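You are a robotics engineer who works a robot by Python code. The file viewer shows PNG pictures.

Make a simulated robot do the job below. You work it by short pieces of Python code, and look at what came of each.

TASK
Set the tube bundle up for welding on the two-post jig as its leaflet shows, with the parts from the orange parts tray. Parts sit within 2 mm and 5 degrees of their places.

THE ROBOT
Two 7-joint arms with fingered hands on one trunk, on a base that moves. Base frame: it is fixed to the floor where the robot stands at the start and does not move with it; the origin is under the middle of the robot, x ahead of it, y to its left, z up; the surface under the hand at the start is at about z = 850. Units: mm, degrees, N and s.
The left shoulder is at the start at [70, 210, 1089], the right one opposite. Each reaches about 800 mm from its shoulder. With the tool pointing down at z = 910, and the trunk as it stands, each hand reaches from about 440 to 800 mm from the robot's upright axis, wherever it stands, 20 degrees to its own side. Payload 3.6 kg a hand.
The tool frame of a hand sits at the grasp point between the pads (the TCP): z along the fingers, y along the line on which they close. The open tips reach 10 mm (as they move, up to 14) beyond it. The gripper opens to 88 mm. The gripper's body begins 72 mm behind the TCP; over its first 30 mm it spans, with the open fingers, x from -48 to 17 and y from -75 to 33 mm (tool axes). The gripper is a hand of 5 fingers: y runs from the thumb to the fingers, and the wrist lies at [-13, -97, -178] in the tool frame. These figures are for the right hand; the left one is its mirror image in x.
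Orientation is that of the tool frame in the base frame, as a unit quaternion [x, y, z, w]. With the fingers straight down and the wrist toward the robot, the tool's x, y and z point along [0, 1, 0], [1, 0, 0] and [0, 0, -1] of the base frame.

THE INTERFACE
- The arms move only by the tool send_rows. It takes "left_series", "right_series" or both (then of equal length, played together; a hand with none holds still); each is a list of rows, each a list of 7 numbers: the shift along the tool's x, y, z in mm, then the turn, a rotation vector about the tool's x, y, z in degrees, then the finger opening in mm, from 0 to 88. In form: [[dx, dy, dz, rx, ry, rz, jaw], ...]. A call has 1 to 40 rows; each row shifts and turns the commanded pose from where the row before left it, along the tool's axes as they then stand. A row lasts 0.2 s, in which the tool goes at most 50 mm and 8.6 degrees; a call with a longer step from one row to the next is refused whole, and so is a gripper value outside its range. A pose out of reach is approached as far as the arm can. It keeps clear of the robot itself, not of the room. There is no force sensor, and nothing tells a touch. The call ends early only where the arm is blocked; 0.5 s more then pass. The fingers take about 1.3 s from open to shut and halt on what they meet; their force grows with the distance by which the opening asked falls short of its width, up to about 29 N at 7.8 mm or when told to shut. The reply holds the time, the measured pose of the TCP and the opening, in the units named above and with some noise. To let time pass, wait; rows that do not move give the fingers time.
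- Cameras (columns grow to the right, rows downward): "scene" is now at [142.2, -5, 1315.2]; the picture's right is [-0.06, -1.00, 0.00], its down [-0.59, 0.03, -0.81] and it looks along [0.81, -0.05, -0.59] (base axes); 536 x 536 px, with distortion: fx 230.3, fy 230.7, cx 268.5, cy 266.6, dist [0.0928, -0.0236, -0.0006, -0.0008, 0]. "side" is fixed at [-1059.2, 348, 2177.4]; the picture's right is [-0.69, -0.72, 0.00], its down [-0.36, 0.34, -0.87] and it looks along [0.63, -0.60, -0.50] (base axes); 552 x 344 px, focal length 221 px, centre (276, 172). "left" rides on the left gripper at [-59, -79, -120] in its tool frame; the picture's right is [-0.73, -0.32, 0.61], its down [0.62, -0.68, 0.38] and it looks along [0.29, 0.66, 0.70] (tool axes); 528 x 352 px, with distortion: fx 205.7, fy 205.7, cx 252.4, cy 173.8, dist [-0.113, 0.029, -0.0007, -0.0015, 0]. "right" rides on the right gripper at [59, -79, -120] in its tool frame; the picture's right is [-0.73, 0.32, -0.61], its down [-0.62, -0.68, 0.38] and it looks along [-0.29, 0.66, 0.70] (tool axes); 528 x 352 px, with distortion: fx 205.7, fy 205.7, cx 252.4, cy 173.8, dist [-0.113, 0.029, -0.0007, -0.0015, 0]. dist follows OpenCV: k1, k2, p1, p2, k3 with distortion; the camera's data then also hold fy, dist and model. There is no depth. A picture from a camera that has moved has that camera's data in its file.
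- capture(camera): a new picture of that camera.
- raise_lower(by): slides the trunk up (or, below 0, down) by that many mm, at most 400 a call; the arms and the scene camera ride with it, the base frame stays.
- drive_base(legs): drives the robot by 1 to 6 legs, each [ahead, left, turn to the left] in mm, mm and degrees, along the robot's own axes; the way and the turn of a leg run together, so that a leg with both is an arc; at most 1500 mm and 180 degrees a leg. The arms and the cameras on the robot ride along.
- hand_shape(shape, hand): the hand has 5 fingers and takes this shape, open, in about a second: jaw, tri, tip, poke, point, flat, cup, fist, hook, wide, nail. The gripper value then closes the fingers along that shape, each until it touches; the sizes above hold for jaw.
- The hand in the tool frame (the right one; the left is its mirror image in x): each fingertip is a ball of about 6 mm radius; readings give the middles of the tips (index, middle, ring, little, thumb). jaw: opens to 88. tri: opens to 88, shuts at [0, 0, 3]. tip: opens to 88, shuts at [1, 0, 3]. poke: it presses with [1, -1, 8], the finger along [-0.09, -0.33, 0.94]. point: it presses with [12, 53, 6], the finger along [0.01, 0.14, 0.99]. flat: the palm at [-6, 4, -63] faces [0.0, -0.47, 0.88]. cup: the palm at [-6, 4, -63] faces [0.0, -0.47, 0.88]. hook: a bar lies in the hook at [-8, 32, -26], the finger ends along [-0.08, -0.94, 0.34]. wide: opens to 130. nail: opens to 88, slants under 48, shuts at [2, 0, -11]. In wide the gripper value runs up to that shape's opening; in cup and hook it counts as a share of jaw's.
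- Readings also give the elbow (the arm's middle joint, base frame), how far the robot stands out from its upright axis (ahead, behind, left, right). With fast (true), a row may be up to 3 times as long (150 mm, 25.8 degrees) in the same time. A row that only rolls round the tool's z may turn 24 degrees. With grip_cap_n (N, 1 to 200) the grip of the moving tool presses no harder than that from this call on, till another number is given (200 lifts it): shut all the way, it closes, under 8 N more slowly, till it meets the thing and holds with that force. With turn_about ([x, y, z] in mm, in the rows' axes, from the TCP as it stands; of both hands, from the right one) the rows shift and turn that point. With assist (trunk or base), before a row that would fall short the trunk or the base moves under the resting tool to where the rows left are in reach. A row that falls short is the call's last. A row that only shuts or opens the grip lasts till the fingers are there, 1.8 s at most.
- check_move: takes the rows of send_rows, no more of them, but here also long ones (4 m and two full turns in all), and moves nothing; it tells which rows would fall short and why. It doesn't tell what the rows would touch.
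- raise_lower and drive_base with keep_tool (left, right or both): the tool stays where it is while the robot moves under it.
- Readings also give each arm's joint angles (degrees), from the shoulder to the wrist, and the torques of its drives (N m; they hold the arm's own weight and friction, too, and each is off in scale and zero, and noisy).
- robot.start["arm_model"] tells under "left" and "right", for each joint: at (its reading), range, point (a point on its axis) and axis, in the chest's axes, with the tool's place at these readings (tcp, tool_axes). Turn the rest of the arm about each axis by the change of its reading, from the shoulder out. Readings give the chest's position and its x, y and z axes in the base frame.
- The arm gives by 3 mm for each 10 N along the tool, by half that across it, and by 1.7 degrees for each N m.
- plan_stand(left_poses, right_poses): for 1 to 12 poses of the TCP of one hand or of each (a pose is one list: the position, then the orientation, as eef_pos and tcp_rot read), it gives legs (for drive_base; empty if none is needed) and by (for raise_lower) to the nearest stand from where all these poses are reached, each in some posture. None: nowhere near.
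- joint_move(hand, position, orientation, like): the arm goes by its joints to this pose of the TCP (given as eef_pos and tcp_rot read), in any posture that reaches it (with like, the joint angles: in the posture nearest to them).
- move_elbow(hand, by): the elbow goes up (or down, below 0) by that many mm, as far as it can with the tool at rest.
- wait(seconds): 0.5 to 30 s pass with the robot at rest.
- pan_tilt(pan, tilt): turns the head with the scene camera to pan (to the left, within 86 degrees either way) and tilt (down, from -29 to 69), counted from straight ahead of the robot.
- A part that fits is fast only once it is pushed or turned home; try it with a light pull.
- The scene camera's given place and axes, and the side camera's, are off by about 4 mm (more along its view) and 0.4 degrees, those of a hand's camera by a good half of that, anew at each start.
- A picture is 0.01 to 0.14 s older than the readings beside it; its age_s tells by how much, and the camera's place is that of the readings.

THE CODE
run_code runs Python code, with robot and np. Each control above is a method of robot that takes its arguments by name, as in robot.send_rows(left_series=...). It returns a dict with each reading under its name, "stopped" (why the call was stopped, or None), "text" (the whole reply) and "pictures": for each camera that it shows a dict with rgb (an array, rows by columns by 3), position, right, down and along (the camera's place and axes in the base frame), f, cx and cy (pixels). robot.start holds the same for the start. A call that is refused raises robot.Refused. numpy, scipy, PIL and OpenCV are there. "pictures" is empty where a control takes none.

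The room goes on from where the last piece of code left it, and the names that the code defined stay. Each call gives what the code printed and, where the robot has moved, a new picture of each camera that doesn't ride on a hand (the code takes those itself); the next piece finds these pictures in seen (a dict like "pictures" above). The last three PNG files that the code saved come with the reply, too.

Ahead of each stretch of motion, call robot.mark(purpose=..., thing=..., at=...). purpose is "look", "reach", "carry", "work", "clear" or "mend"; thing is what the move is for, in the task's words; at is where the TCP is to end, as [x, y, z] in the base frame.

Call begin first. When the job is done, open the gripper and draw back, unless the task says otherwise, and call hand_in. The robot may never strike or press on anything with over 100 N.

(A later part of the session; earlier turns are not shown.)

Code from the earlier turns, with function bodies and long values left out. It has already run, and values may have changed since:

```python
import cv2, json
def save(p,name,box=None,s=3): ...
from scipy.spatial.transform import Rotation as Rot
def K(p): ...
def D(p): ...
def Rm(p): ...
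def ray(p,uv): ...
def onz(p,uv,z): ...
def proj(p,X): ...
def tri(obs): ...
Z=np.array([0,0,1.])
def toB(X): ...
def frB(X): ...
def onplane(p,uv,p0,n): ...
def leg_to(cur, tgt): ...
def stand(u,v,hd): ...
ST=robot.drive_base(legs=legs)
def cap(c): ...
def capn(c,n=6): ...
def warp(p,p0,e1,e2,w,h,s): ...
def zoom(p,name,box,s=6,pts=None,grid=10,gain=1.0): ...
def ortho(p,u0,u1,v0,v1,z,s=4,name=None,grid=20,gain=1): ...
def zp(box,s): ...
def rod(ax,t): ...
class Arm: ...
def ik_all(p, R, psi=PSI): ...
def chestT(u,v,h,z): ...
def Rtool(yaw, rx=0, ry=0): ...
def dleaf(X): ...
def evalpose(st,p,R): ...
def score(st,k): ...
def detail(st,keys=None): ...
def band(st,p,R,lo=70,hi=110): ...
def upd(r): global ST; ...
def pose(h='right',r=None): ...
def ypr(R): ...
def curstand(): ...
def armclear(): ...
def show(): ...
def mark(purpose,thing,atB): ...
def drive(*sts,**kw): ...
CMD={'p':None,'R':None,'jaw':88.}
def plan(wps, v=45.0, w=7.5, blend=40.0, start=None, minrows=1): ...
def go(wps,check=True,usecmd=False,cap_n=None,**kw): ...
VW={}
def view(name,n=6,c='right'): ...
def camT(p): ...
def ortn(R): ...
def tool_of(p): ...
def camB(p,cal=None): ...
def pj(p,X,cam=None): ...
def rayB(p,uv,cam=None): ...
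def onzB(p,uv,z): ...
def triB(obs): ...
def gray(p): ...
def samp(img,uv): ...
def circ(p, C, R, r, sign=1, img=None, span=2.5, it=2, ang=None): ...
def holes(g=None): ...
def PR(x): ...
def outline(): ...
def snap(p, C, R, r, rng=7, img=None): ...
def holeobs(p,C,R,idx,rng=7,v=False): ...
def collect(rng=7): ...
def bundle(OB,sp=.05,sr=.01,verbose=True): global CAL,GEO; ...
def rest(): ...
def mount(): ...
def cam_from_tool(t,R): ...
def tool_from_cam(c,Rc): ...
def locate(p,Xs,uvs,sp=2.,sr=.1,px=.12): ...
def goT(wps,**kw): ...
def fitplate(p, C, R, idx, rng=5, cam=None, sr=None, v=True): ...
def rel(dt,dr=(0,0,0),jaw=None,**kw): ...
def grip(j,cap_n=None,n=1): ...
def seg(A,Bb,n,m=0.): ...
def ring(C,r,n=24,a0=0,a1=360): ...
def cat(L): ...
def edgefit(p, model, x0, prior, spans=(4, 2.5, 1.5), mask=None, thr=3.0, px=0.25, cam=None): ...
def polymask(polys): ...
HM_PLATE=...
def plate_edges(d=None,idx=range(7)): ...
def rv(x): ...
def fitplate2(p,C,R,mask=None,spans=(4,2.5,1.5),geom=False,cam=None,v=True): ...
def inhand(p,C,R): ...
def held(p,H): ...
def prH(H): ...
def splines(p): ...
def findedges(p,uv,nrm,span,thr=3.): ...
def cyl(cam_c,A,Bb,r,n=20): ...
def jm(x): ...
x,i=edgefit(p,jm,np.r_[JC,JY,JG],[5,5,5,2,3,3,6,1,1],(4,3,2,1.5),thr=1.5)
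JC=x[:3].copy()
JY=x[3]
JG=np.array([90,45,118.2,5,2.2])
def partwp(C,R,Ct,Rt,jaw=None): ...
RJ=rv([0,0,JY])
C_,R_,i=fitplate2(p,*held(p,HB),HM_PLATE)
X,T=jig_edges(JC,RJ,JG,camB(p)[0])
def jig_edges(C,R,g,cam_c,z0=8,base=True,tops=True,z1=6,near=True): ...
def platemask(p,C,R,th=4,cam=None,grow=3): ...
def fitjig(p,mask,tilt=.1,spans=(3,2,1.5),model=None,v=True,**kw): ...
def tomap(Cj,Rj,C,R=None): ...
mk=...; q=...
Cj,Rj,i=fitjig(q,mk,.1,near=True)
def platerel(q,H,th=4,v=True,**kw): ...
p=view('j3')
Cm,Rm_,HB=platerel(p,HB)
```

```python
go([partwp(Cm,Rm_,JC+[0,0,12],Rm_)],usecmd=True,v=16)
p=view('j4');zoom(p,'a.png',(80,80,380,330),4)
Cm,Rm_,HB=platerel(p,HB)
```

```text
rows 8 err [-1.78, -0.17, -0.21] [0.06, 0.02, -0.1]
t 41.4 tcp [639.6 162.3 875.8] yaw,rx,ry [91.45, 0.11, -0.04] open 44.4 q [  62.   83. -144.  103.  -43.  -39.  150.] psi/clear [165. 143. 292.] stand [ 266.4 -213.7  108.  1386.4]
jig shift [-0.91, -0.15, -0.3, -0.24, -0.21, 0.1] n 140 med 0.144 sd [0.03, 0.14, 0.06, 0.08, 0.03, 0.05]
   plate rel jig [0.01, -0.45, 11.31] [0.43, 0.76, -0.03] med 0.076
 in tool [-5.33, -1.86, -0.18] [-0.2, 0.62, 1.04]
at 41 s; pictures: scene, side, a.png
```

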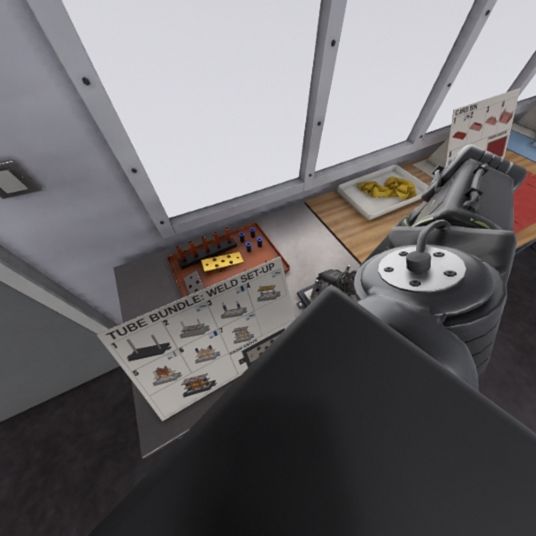

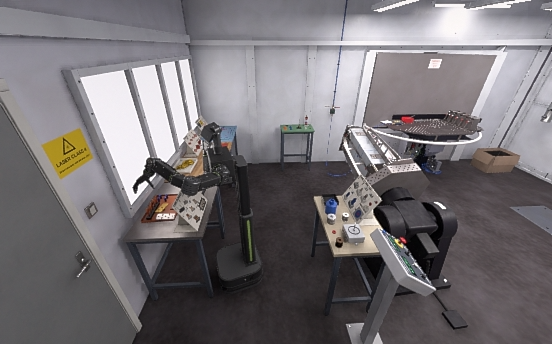

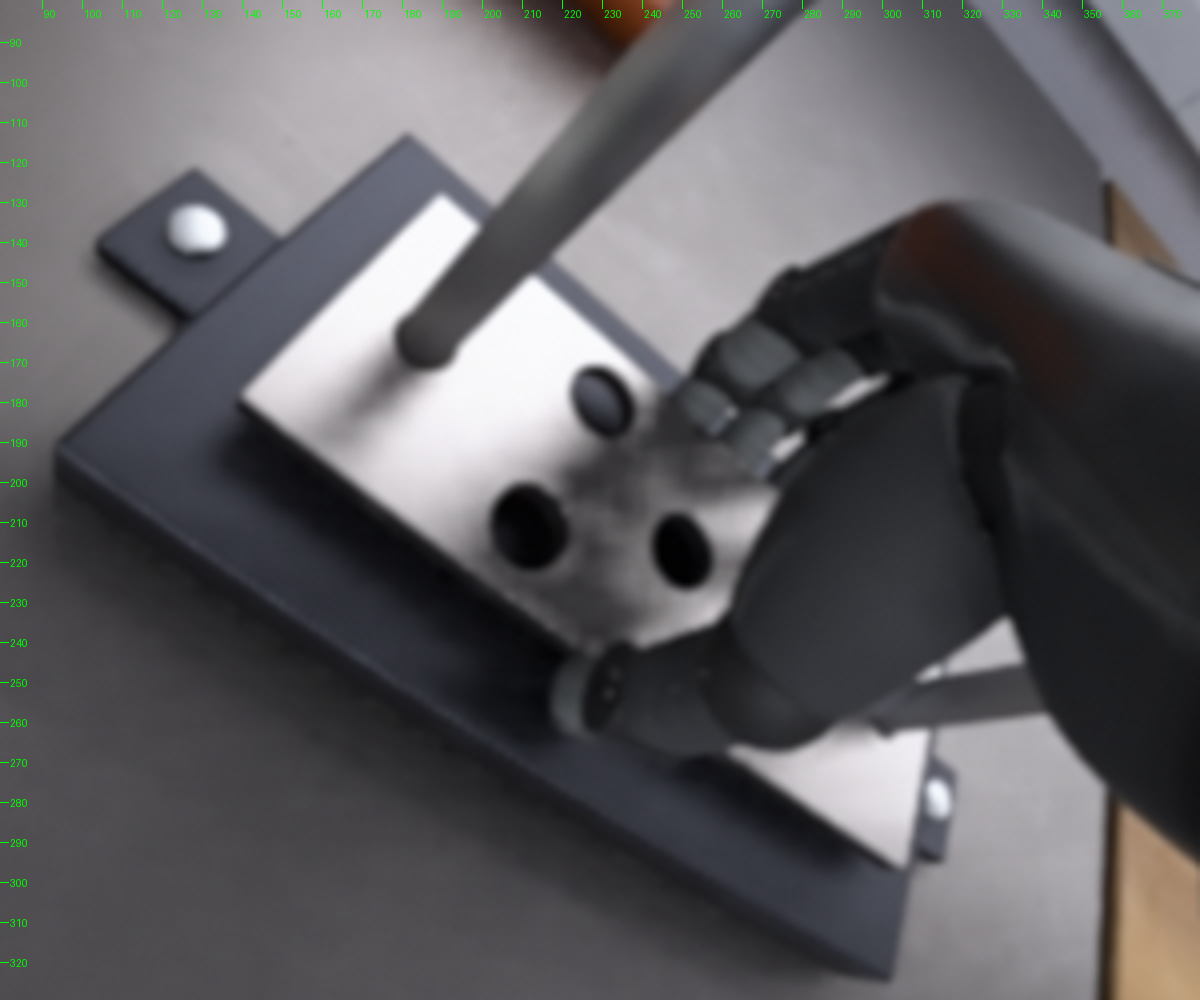

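```python
mark('clear','first steel plate',[640,162,950])
grip(70)
p=view('j5',4);zoom(p,'a.png',(80,80,380,330),4)
OFF=np.array([-1.,-.3,-.3])
mark('reach','first spacer',[527,521,887])
goT([([641,163,945],Rtool(91.5),None),([615,260,1000],Rtool(97),None),([530,470,985],Rtool(108),None)],v=42,blend=45)
upd(robot.hand_shape(shape='tri',hand='right'));CMD['jaw']=88.;show();print(ST['right_fingertips'])
p=view('s1');save(p,'r.png',None,2)
```

```text
t 43.0 tcp [640.  160.5 874.7] yaw,rx,ry [91.45, 0.22, -0.08] open 72.8 q [  62.   82. -144.  102.  -43.  -39.  150.] psi/clear [166. 143. 291.] stand [ 266.4 -214.2  108.  1386.3]
[[5.4, 41.1, 4.4], [-10.0, 42.0, 3.4], [-23.6, 40.9, -0.5], [-35.6, 41.4, -12.0], [0.0, -42.7, 2.7]]
rows 12 err [-1.45, -0.15, -0.4] [-0.07, 0.36, -0.21]
t 46.0 tcp [529.5 470.2 984.9] yaw,rx,ry [107.79, -0.04, 0.36] open 71.8 q [ 60.  62. -88.  67.  80. -25.  11.] psi/clear [105. 128. 206.] stand [ 266.3 -214.1  108.  1386.1]
t 46.9 tcp [529.4 470.6 984.9] yaw,rx,ry [107.79, 0.05, 0.22] open 79.6 q [ 60.  62. -88.  67.  79. -25.  11.] psi/clear [105. 128. 206.] stand [ 266.3 -214.1  108.  1386.1]
[[8.1, 49.2, 2.5], [-7.6, 49.8, 4.0], [-20.8, -6.3, -42.0], [-30.1, -9.0, -47.3], [0.1, -49.4, 1.6]]
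at 48 s; pictures: scene, side, a.png, r.png
```

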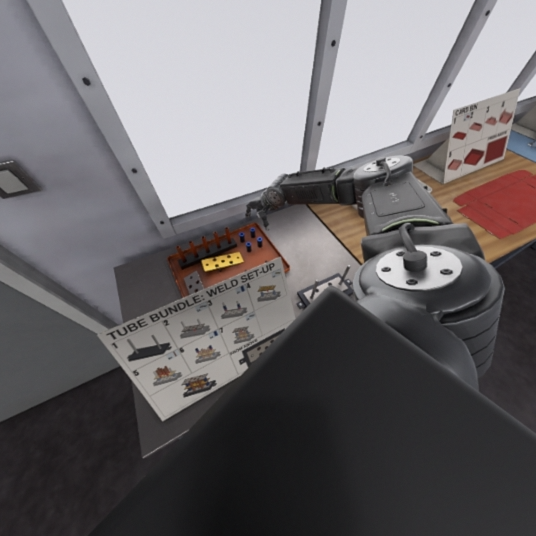

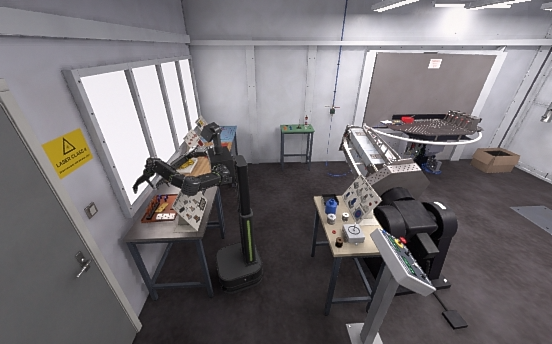

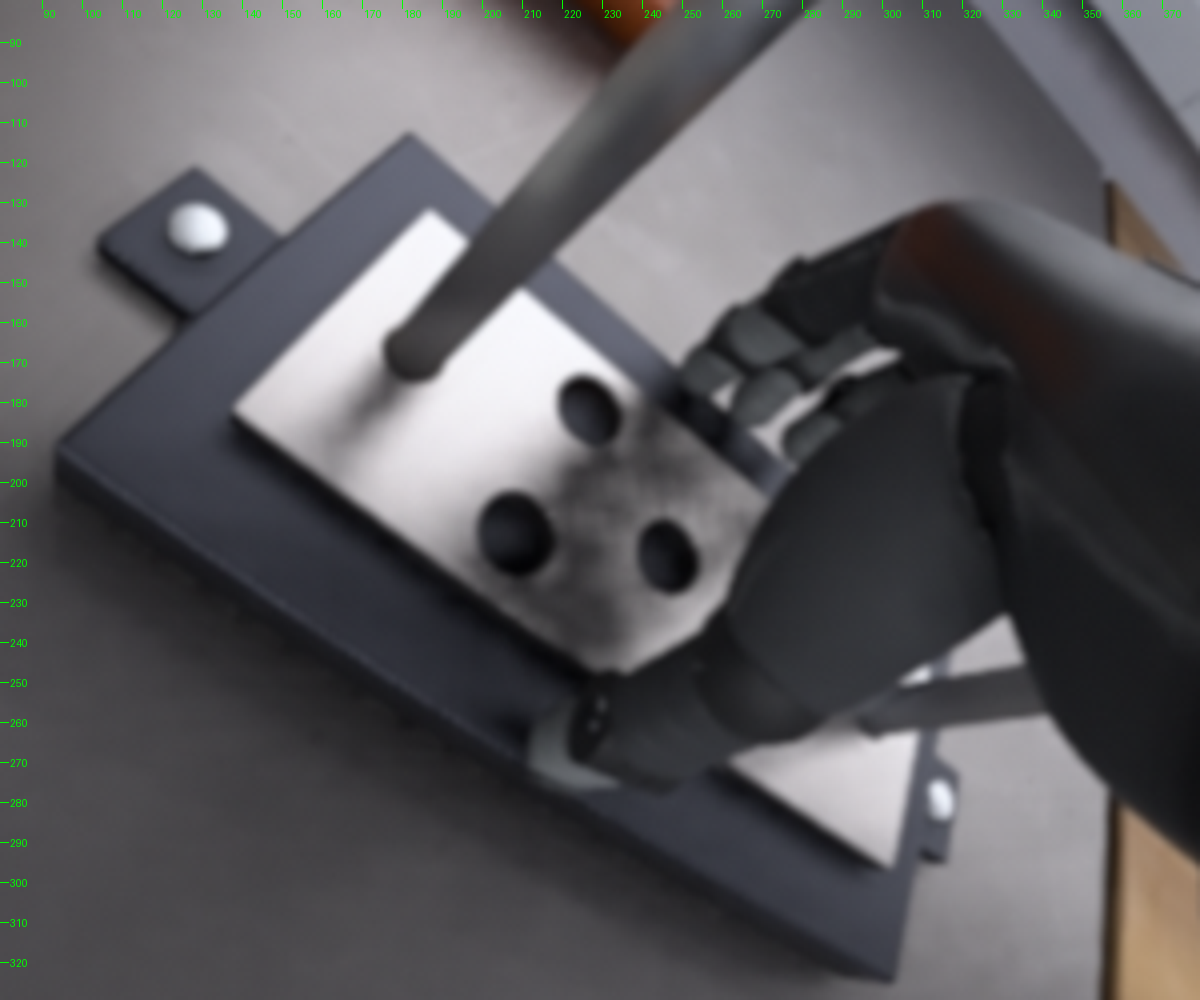

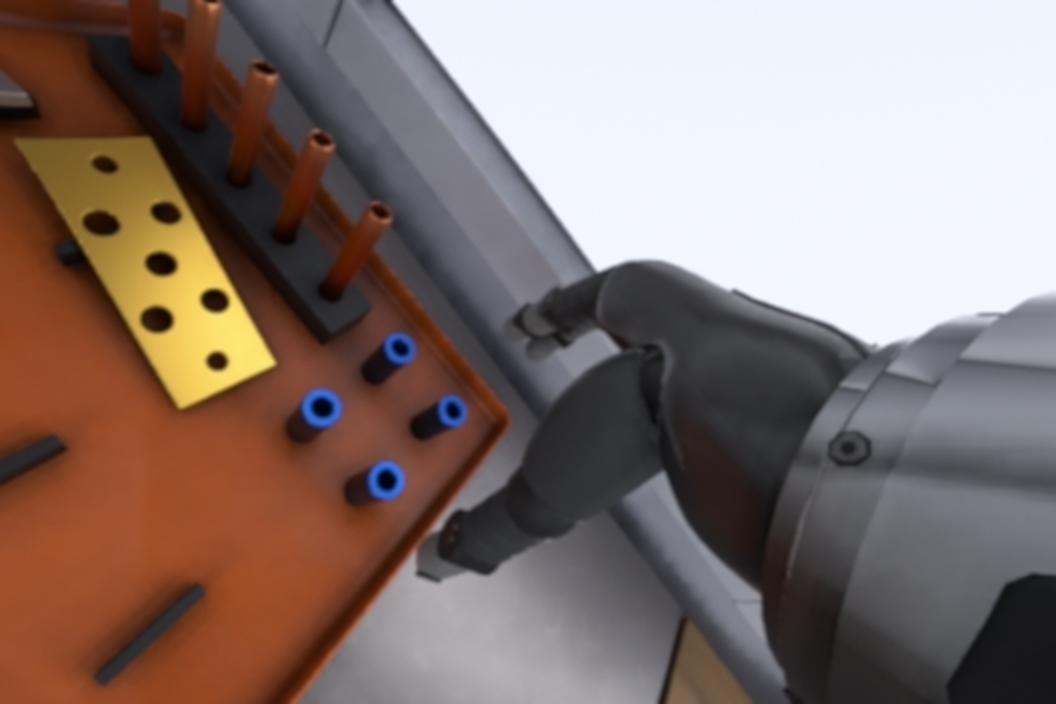

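```python
SP={'nl':np.array([481,459,895.]),'nr':np.array([530,461,895.]),'fl':np.array([478,519,895.]),'fr':np.array([527,521,895.])}
TB={i+1:np.array([239.5+45.7*i,506+2.4*i,957.]) for i in range(5)}
I3=np.eye(3)
def blue(p): 
    a_=np.asarray(p['rgb'],float);return a_[...,2]
def snapring(p,C,ri,ro,img,rng=6):
    st=.5;n=int((rng+ro+3)/st);g=np.arange(-n,n+1)*st;xx,yy=np.meshgrid(g,g)
    I=samp(img,pj(p,C+np.stack([xx,yy,0*xx],-1))).astype(np.float32)
    m=int((ro+2.5)/st);g2=np.arange(-m,m+1)*st;rr=np.hypot(*np.meshgrid(g2,g2))
    a_=(rr>ri)&(rr<ro);b_=rr<ri-.3;c_=(rr>ro+.3)&(rr<ro+2.5);T=(a_/a_.sum()-.6*b_/b_.sum()-.4*c_/c_.sum()).astype(np.float32)
    S=cv2.matchTemplate(I,T,cv2.TM_CCORR);j,i=np.unravel_index(S.argmax(),S.shape);o=(S.shape[0]-1)/2
    return C+[(i-o)*st,(j-o)*st,0]
def sptop(p,C,rng=6):
    im=blue(p);c=snapring(p,C,5.5,9,im,rng);f1=circ(p,c,I3,5.5,1,im,2);f2=circ(p,c,I3,9.3,-1,im,2)
    if f1 is None or f2 is None: return None
    return (f1[0]+f2[0])/2,f1[1],f2[1],np.linalg.norm(f1[0]-f2[0])
for k in ['b1','b6','b7','j1','s1']:
    for n in SP:
        o=sptop(VW[k],SP[n]);print(k,n,o[0].round(2).tolist(),np.round(o[1:],2).tolist())
zoom(VW['s1'],'a.png',(40,0,250,260),4.5)
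```

```text
b1 nl [483.43, 459.69, 895.0] [4.0, 10.44, 0.3]
b1 nr [533.49, 462.69, 895.0] [4.02, 10.52, 0.28]
b1 fl [479.93, 519.63, 895.0] [3.68, 10.76, 0.37]
b1 fr [530.07, 522.63, 895.0] [3.54, 10.76, 0.64]
b6 nl [482.8, 458.96, 895.0] [4.44, 10.49, 0.21]
b6 nr [532.57, 461.92, 895.0] [4.26, 10.52, 0.26]
b6 fl [479.43, 518.66, 895.0] [3.94, 10.89, 0.55]
b6 fr [529.24, 521.81, 895.0] [4.03, 10.9, 0.43]
b7 nl [482.48, 460.06, 895.0] [4.45, 10.39, 0.27]
b7 nr [532.28, 463.13, 895.0] [4.37, 10.43, 0.48]
b7 fl [478.98, 520.08, 895.0] [4.11, 10.76, 0.6]
b7 fr [528.82, 523.14, 895.0] [4.01, 10.8, 0.55]
j1 nl [482.31, 460.95, 895.0] [4.1, 11.08, 0.46]
j1 nr [532.21, 464.21, 895.0] [3.9, 11.01, 0.61]
j1 fl [478.7, 521.0, 895.0] [3.92, 11.37, 0.34]
j1 fr [528.64, 524.0, 895.0] [3.6, 11.18, 0.28]
s1 nl [482.42, 459.73, 895.0] [5.1, 9.82, 0.04]
s1 nr [532.23, 462.61, 895.0] [5.09, 9.86, 0.05]
s1 fl [479.04, 519.6, 895.0] [4.75, 10.06, 0.25]
s1 fr [528.81, 522.41, 895.0] [4.69, 10.2, 0.13]
at 48 s; pictures: a.png
```

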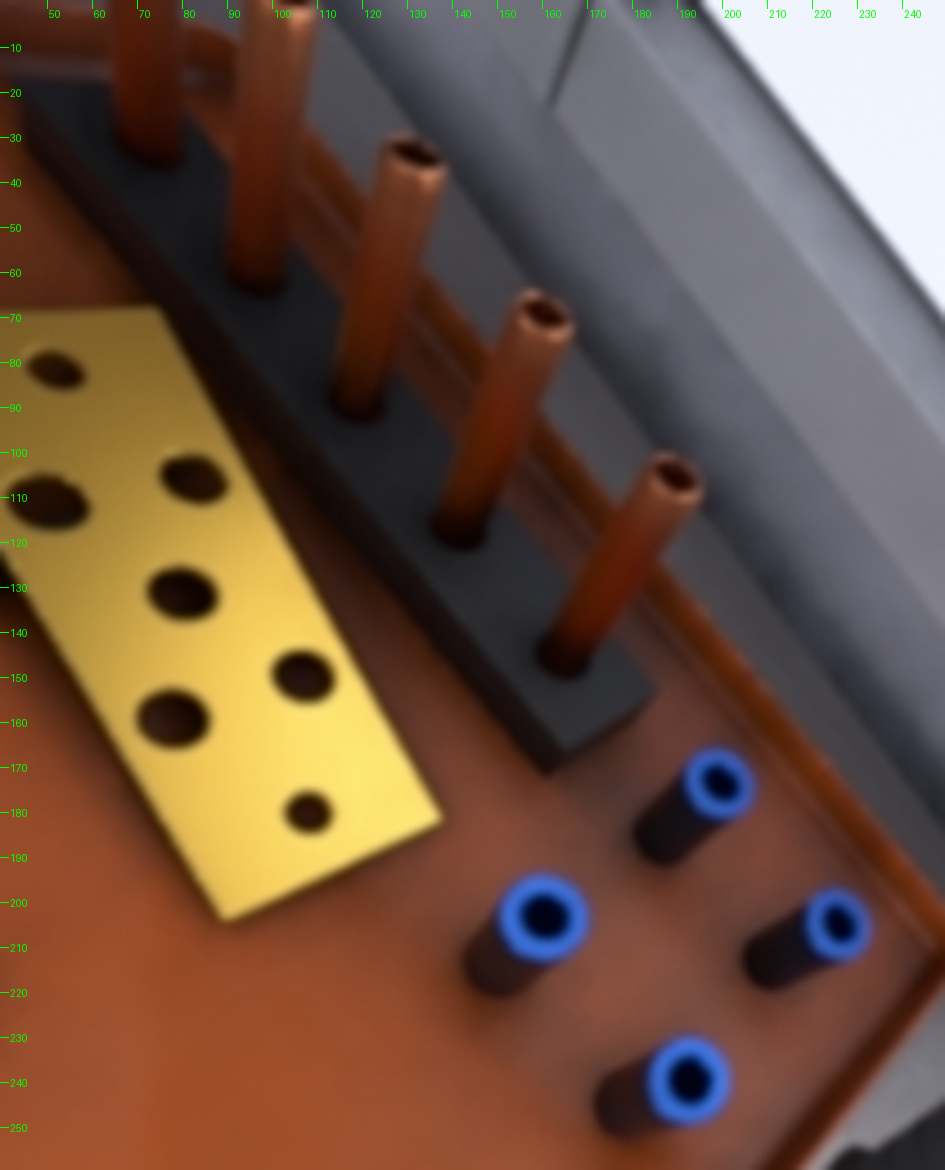

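```python
SP={'nl':np.array([482.4,459.7,895.]),'nr':np.array([532.2,462.6,895.]),'fl':np.array([479.0,519.6,895.]),'fr':np.array([528.8,522.4,895.])}
def offset_from(p,shift):
    # shift = measured - map position of a landmark in this view
    global OFF
    t_,Rt=tool_from_cam(*camB(p));OFF=t_-shift-CMD['p'];print('OFF',OFF.round(2).tolist())
offset_from(VW['s1'],np.zeros(3))
goT([([531.5,464,930],Rtool(108),44),([532.2,462.6,908],Rtool(108),40)],v=30)
p=view('s2',4);print(ST['right_fingertips']);zoom(p,'a.png',(130,120,330,300),6)
for n in ['nl','nr','fl']:
    o=sptop(p,SP[n]);print(n,None if o is None else ((o[0]-SP[n]).round(2).tolist(),np.round(o[1:],2).tolist()))
print(tool_from_cam(*camB(p))[0])
```

```text
OFF [-1.71, -0.12, -0.71]
rows 5 err [-0.97, -0.89, -0.71] [-0.07, 0.36, -0.21]
t 51.3 tcp [532.9 461.8 908. ] yaw,rx,ry [107.79, -0.04, 0.36] open 39.6 q [ 51.  54. -87.  53.  92. -16.  -4.] psi/clear [107.  87. 155.] stand [ 267.  -212.8  108.  1387.2]
[[7.1, 25.0, 3.0], [-8.0, 24.5, 2.9], [-21.2, -6.4, -46.6], [-30.8, -7.4, -51.8], [0.7, -24.6, 1.9]]
nl ([-0.65, -1.06, 0.0], [5.39, 9.81, 0.07])
nr ([-0.44, -1.03, 0.0], [5.29, 9.92, 0.17])
fl ([-0.76, -1.05, 0.0], [4.93, 10.24, 0.25])
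[531.5 460.2 908.9]
at 51 s; pictures: scene, side, a.png
```

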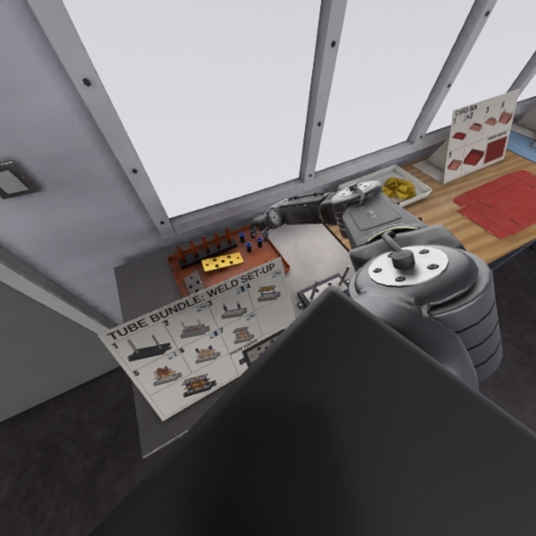

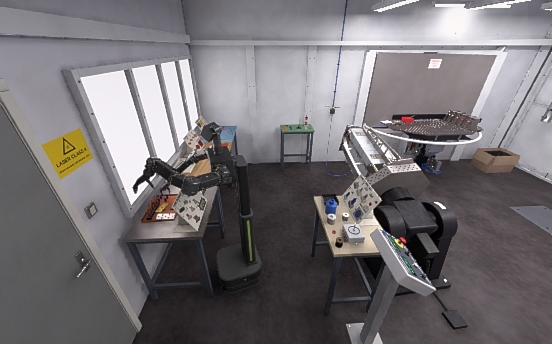

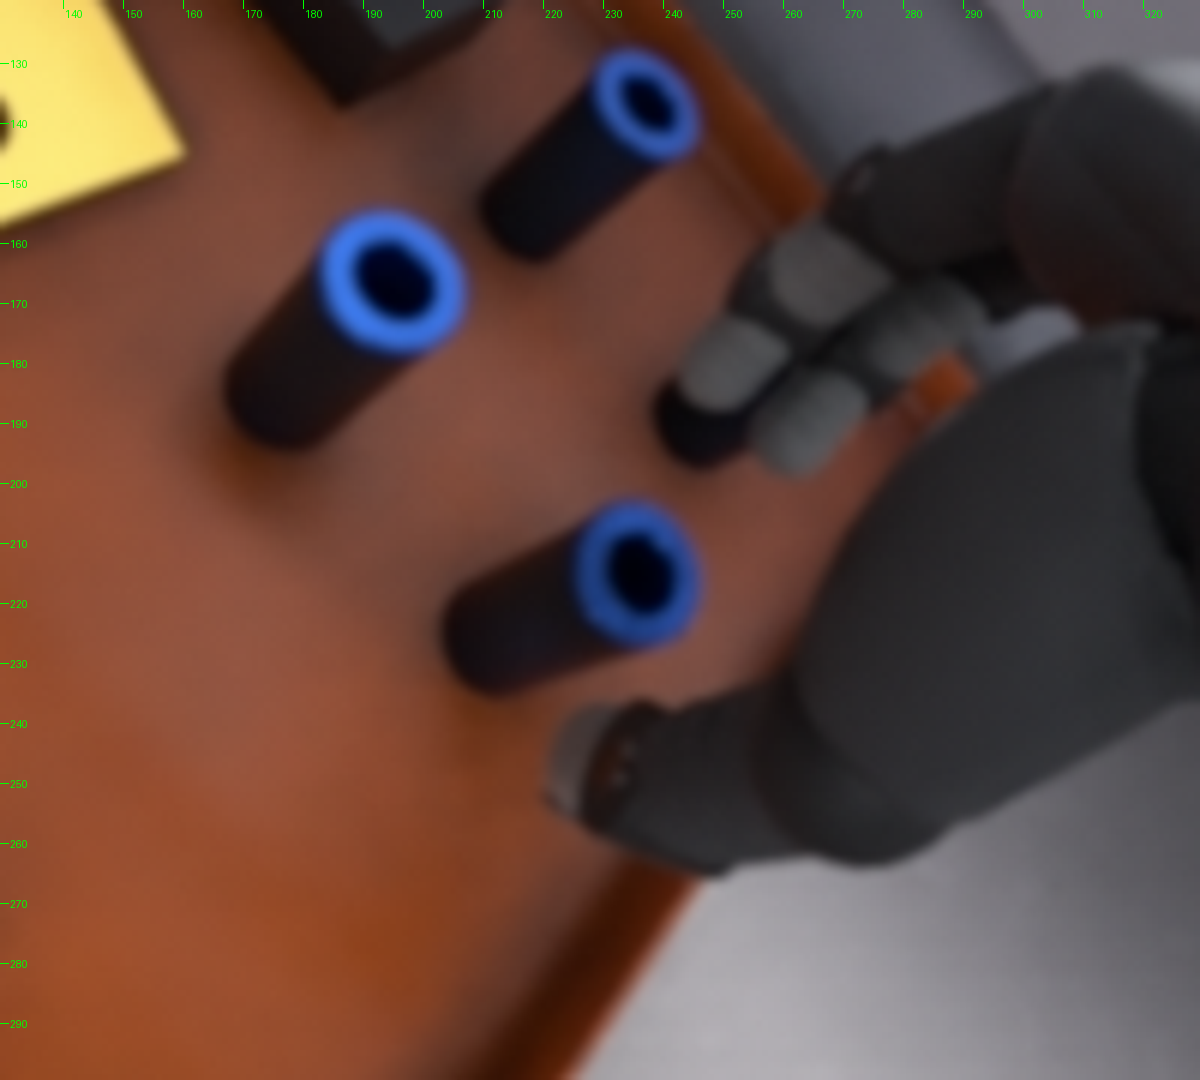

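```python
offset_from(p,np.array([-.5,-1.05,0]))
goT([([532.2,462.4,887],Rtool(108),30)],v=15)
grip(0,12)
p=view('s3',4);zoom(p,'a.png',(150,140,310,280),7,gain=1.5)
```

```text
OFF [-1.87, -1.43, 0.21]
rows 3 err [-3.11, 0.13, 0.71] [-0.07, 0.36, -0.21]
t 53.1 tcp [531.  464.  887.5] yaw,rx,ry [107.79, -0.04, 0.36] open 29.5 q [ 47.  49. -82.  45.  99. -17. -15.] psi/clear [105.  72. 128.] stand [ 266.8 -212.8  108.  1387.2]
t 54.5 tcp [531.  464.  887.6] yaw,rx,ry [107.79, 0.05, 0.22] open 12.5 q [ 47.  49. -82.  45.  99. -17. -15.] psi/clear [104.  72. 128.] stand [ 266.9 -212.8  108.  1387.2]
[[8.0, 10.3, 4.1], [-7.2, 9.4, 3.4], [-21.2, -6.0, -48.1], [-31.5, -6.2, -52.7], [0.6, -15.3, 2.1]]
at 55 s; pictures: scene, side, a.png
```

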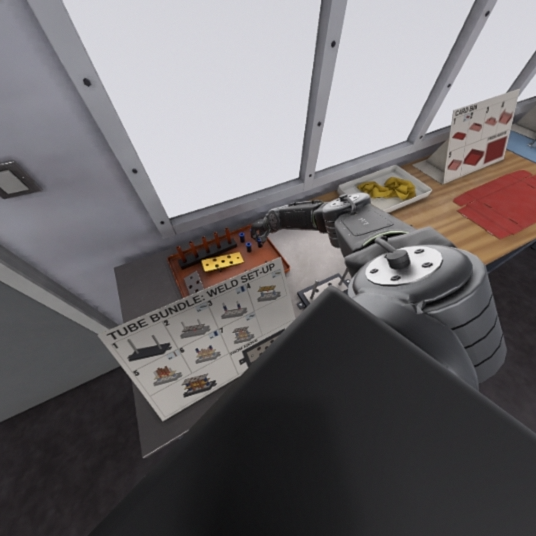

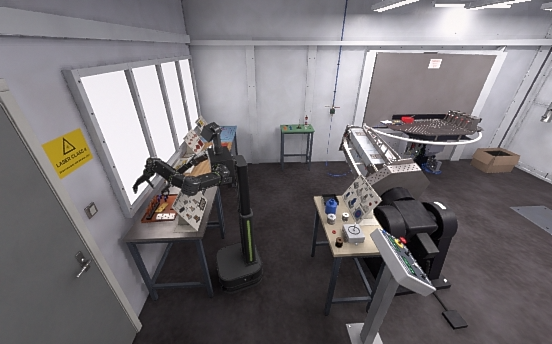

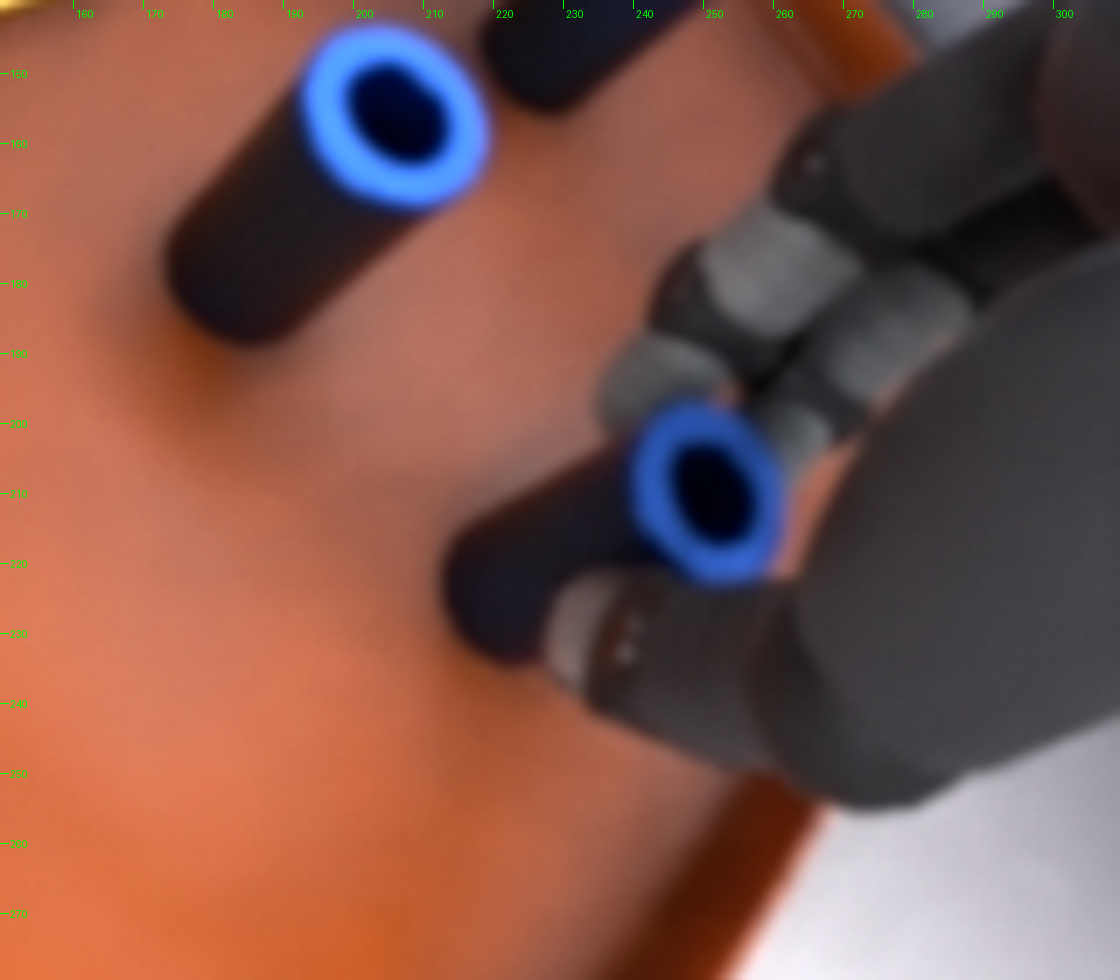

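```python
def frame_z(d):
    d=np.array(d,float)/np.linalg.norm(d);x=np.array([1.,0,0])-d*d[0];x/=np.linalg.norm(x);return np.array([x,np.cross(d,x),d]).T
def tube_edges(top,up,g,cam_c,inner=True,outer=True,bottom=True,n=20,m=1.5):
    ro,ri,L=g[:3];R=frame_z(up);cl=R.T@(cam_c-top);Ls=[cyl(cl,[0,0,-m],[0,0,-L+m],ro,n)]
    az=np.degrees(np.arctan2(cl[1],cl[0]))
    if outer: Ls.append(ring([0,0,0],ro,24))
    if inner: Ls.append(ring([0,0,0],ri,20))
    if bottom: Ls.append(ring([0,0,-L],ro,16,az-75,az+75))
    X,T=cat(Ls);return X@R.T+top,T@R.T
def fittube(p,top,up,g,mask=None,pri=(3,3,3,3,3),gpri=None,spans=(3,2,1.5),v=True,thr=2,**kw):
    cc=camB(p)[0];top=np.array(top,float);R=frame_z(up)
    def un(x): return top+R@x[:3],R@rv([x[3],x[4],0])[:,2],(x[5:] if gpri is not None else g)
    x,i=edgefit(p,lambda x:tube_edges(*un(x),cc,**kw),np.r_[np.zeros(5),g] if gpri is not None else np.zeros(5),list(pri)+(list(gpri) if gpri is not None else []),spans,mask,thr=thr)
    t_,u_,g_=un(x)
    if v: print('top',t_.round(2).tolist(),'tilt',np.degrees(u_[:2]).round(2).tolist(),'g',np.round(g_,2).tolist(),'n',i['n'],'med',i['med'],'sd',i['sd'])
    return t_,u_,i
SG=np.array([9.6,5.6,40.])
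for k,n in [('s1','nl'),('s1','nr'),('s2','nl'),('s2','nr'),('s3','nl')]:
    fittube(VW[k],sptop(VW[k],SP[n])[0],Z,SG,None,(2,2,.01,.01,.01),(1,1,3))
HM_SP=polymask([[(225,229),(228,222),(235,218),(246,220),(252,224),(263,219),(268,205),(300,170),(527,120),(527,351),(225,260)]])
p=VW['s3'];t_,Rt=tool_from_cam(*camB(p))
top,up,i=fittube(p,onzB(p,[(250.5,209.7)],895)[0],Z,SG,HM_SP,(2,2,.5,3,3));print(Rt.T@(top-t_),np.degrees(Rt.T@up))
zoom(p,'a.png',(195,180,285,250),12,i['uv'],gain=1.5)
```

```text
top [482.41, 459.74, 895.0] tilt [0.0, 0.0] g [9.59, 5.53, 42.03] n 97 med 0.103 sd [0.05, 0.07, 0.01, 0.01, 0.01, 0.05, 0.07, 0.48]
top [532.16, 462.7, 895.0] tilt [0.0, -0.0] g [9.54, 5.55, 42.01] n 97 med 0.08 sd [0.05, 0.07, 0.01, 0.01, 0.01, 0.05, 0.07, 0.47]
top [481.75, 458.61, 895.0] tilt [-0.0, 0.0] g [9.69, 5.73, 41.81] n 100 med 0.077 sd [0.04, 0.06, 0.01, 0.01, 0.01, 0.04, 0.05, 0.27]
top [531.69, 461.52, 895.0] tilt [0.0, -0.0] g [9.7, 5.65, 41.48] n 100 med 0.086 sd [0.04, 0.06, 0.01, 0.01, 0.01, 0.04, 0.06, 0.26]
top [483.3, 459.98, 895.0] tilt [-0.0, 0.0] g [9.77, 5.88, 41.92] n 98 med 0.076 sd [0.03, 0.06, 0.01, 0.01, 0.01, 0.03, 0.05, 0.21]
top [532.55, 461.28, 897.18] tilt [-0.78, 1.86] g [9.6, 5.6, 40.0] n 73 med 0.094 sd [0.14, 0.41, 0.52, 0.27, 0.18]
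[ 0.5 -2.  -8.9] [  0.2   2.1 -57.3]
at 55 s; pictures: a.png
```

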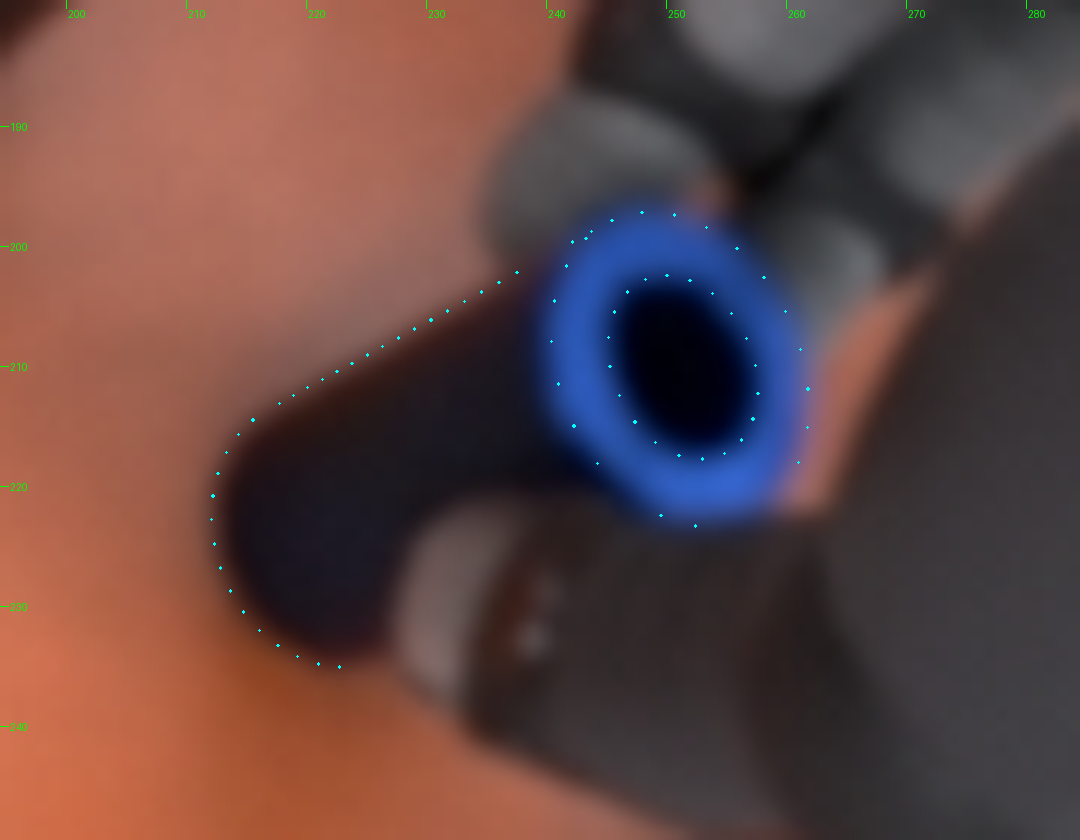

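```python
SG=np.array([9.7,5.75,41.7])
top,up,i=fittube(p,top,up,SG,HM_SP,(2,2,1,3,3));HS=(Rt.T@(top-t_),Rt.T@up);print(HS[0],np.degrees(HS[1]))
POST={'L':JC+RJ@[-60,0,JG[2]],'R':JC+RJ@[60,0,JG[2]]}
def tcp_for(H,L,bottom,R): return np.array(bottom)-R@(H[0]-H[1]*L)
mark('carry','first spacer',POST['L']+[0,0,-25])
OFF=np.array([-1.3,-.6,0.]);Rj=Rtool(100);h=tcp_for(HS,SG[2],POST['L']+[0,0,7],Rj)
goT([([532.2,462,935],Rtool(108),None),([570,330,1020],Rtool(104),None),(h+[0,15,14],Rj,None),(h,Rj,None)],v=42,blend=40)
p=view('s4');zoom(p,'a.png',(100,130,330,340),5,gain=1.3)
```

```text
top [533.0, 462.79, 895.43] tilt [-1.01, 1.13] g [9.7, 5.75, 41.7] n 74 med 0.104 sd [0.14, 0.42, 0.48, 0.25, 0.18]
[-0.4 -0.7 -7.2] [  0.7   1.5 -57.3]
rows 11 err [-0.81, 0.52, -0.42] [0.15, -0.05, -0.25]
t 58.0 tcp [ 584.9  162.1 1025.9] yaw,rx,ry [99.75, -0.14, -0.08] open 9.5 q [  61.  112. -117.  133.   -3.  -28.   90.] psi/clear [130. 158. 344.] stand [ 267.  -214.2  108.  1388.7]
at 58 s; pictures: scene, side, a.png
```

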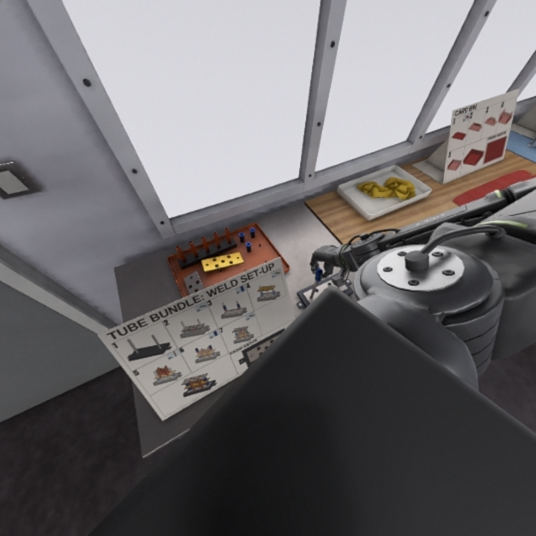

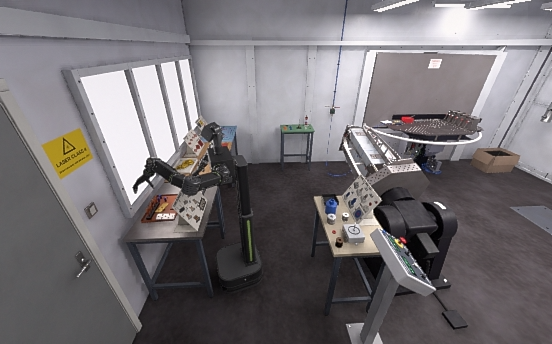

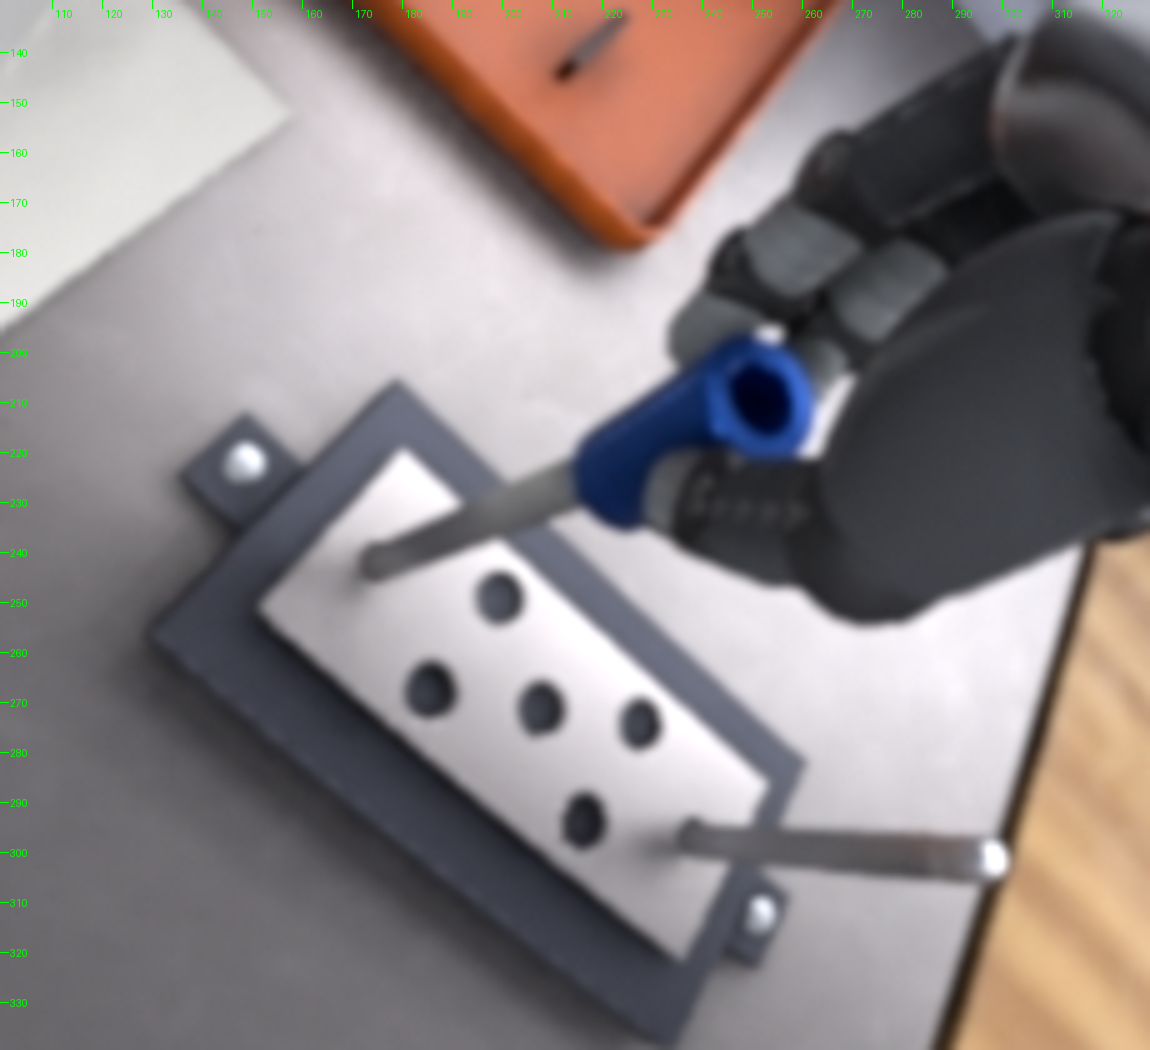

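```python
HM_HAND=polymask([[(228,226),(232,217),(210,228),(211,218),(232,200),(230,190),(245,170),(262,150),(300,120),(527,120),(527,351),(370,351),(370,228),(316,241),(290,252),(280,258),(262,256),(256,250),(235,245),(222,238),(212,230)]])
def tubemask(p,top,up,g,grow=2,cam=None):
    R=frame_z(up);X=np.vstack([ring([0,0,z],g[0],24)[0] for z in (0,-g[2]/2,-g[2])])@R.T+top
    m=np.zeros((352,528),np.uint8);cv2.fillConvexPoly(m,cv2.convexHull(np.round(pj(p,X,cam)).astype(np.int32)),1)
    return cv2.dilate(m,np.ones((2*grow+1,2*grow+1),np.uint8))>0
def heldt(p,H):
    t_,Rt=tool_from_cam(*camB(p));return t_+Rt@H[0],Rt@H[1]
def inhandt(p,top,up):
    t_,Rt=tool_from_cam(*camB(p));return Rt.T@(top-t_),Rt.T@up
def jigplate(z,z0):
    def m(C,R,g,cc,**kw):
        X,T=jig_edges(C,R,g,cc,z0=z0,tops=False);X2,T2=plate_edges(idx=range(1,6))
        return np.vstack([X,(X2+[0,0,z])@R.T+C]),np.vstack([T,T2@R.T])
    return m
def sprel(p,H,post,model=None,v=True,xmask=None):
    top,up,i=fittube(p,*heldt(p,H),SG,HM_SP,(2,2,1,3,3),v=v);H2=inhandt(p,top,up)
    mk=HM_HAND|tubemask(p,top,up,SG)
    if xmask is not None: mk=mk|xmask
    Cj,Rj,ij=fitjig(p,mk,.1,model=model,v=v)
    Q=RJ@Rj.T;tm=JC+Q@(top-Cj);um=Q@up
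    print('  in hand',H2[0].round(2).tolist(),np.degrees(H2[1][:2]).round(2).tolist(),' bottom rel post',(tm-um*SG[2]-post).round(2).tolist(),'tilt',np.degrees(um[:2]).round(2).tolist())
    return tm,um,H2,np.vstack([i['uv'],ij['uv']])
Cp,Rp,_=fitplate2(p,JC+[0,0,4],RJ,HM_HAND);Cj,Rj,_=fitjig(p,HM_HAND|platemask(p,Cp,Rp,grow=0),.1,tops=False);print('plate on jig',tomap(Cj,Rj,Cp)-JC)
tm,um,HS2,uv=sprel(p,HS,POST['L'],jigplate(4,12))
zoom(p,'a.png',(120,180,320,340),6,uv,gain=1.3)
```

```text
plate [644.52, 159.55, 872.93] [0.63, 0.48, 0.58] [] n 318 med 0.122 sd [0.12, 0.13, 0.41, 0.32, 0.22, 0.08]
jig shift [-0.83, -0.35, -0.43, -0.16, 0.16, 0.03] n 187 med 0.162 sd [0.18, 0.15, 0.36, 0.12, 0.12, 0.05]
plate on jig [0.1 0.4 7.3]
top [584.48, 160.68, 1033.51] tilt [-3.94, 1.71] g [9.7, 5.75, 41.7] n 77 med 0.174 sd [0.19, 0.43, 0.5, 0.31, 0.23]
jig shift [-0.58, -0.37, 3.37, -0.04, 0.42, 0.16] n 516 med 0.201 sd [0.12, 0.11, 0.27, 0.08, 0.09, 0.04]
  in hand [-0.24, 0.28, -7.03] [3.48, 2.68]  bottom rel post [2.21, 0.64, 3.31] tilt [-4.35, 1.68]
at 58 s; pictures: a.png
```

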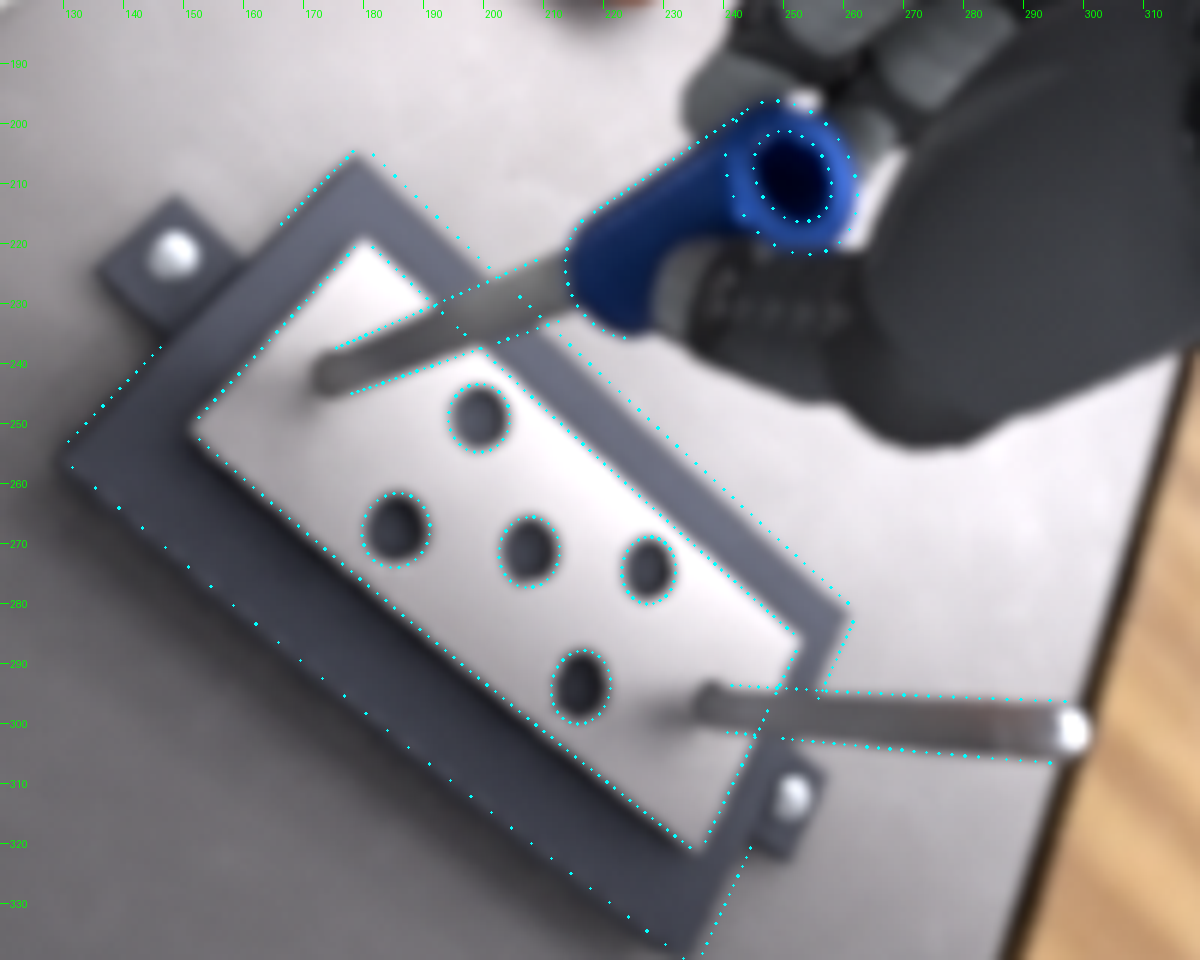

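```python
q=VW['j5'];Cp,Rp,_=fitplate2(q,JC+[-1,0,5],RJ,HM_PLATE);Cj,Rj,_=fitjig(q,HM_PLATE|platemask(q,Cp,Rp,6,grow=0),.1,tops=False);print('plate on jig',tomap(Cj,Rj,Cp)-JC)
print(ST['right_fingertips'])
for L in (40,41.7):
    SG[2]=L;tm,um,HS2,uv=sprel(p,HS,POST['L'],jigplate(6,14))
zoom(p,'a.png',(195,180,285,250),12,uv,gain=1.3)
```

```text
plate [644.74, 158.7, 872.25] [0.53, -0.28, 0.1] [] n 191 med 0.072 sd [0.03, 0.06, 0.08, 0.14, 0.08, 0.05]
jig shift [-0.89, -0.51, -0.62, -0.0, -0.15, 0.09] n 135 med 0.111 sd [0.04, 0.11, 0.07, 0.06, 0.02, 0.04]
plate on jig [-0.2 -0.5  6.9]
[[7.4, 9.2, 3.9], [-7.6, 9.4, 2.8], [-21.1, -3.8, -55.9], [-31.1, -4.3, -59.5], [0.0, -14.3, 2.0]]
top [584.21, 160.01, 1034.34] tilt [-3.64, 2.72] g [9.7, 5.75, 40.0] n 77 med 0.145 sd [0.2, 0.45, 0.52, 0.34, 0.22]
jig shift [-0.43, -0.26, 1.13, -0.08, 0.48, 0.15] n 518 med 0.186 sd [0.15, 0.12, 0.26, 0.09, 0.11, 0.05]
  in hand [0.14, -0.34, -7.87] [3.02, 3.63]  bottom rel post [1.39, -0.83, 8.02] tilt [-4.12, 2.66]
top [584.48, 160.68, 1033.51] tilt [-3.94, 1.71] g [9.7, 5.75, 41.7] n 77 med 0.174 sd [0.19, 0.43, 0.5, 0.31, 0.23]
jig shift [-0.43, -0.26, 1.13, -0.08, 0.48, 0.15] n 518 med 0.186 sd [0.15, 0.12, 0.26, 0.09, 0.11, 0.05]
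  in hand [-0.24, 0.28, -7.03] [3.48, 2.68]  bottom rel post [2.01, 0.5, 5.48] tilt [-4.41, 1.64]
at 58 s; pictures: a.png
```

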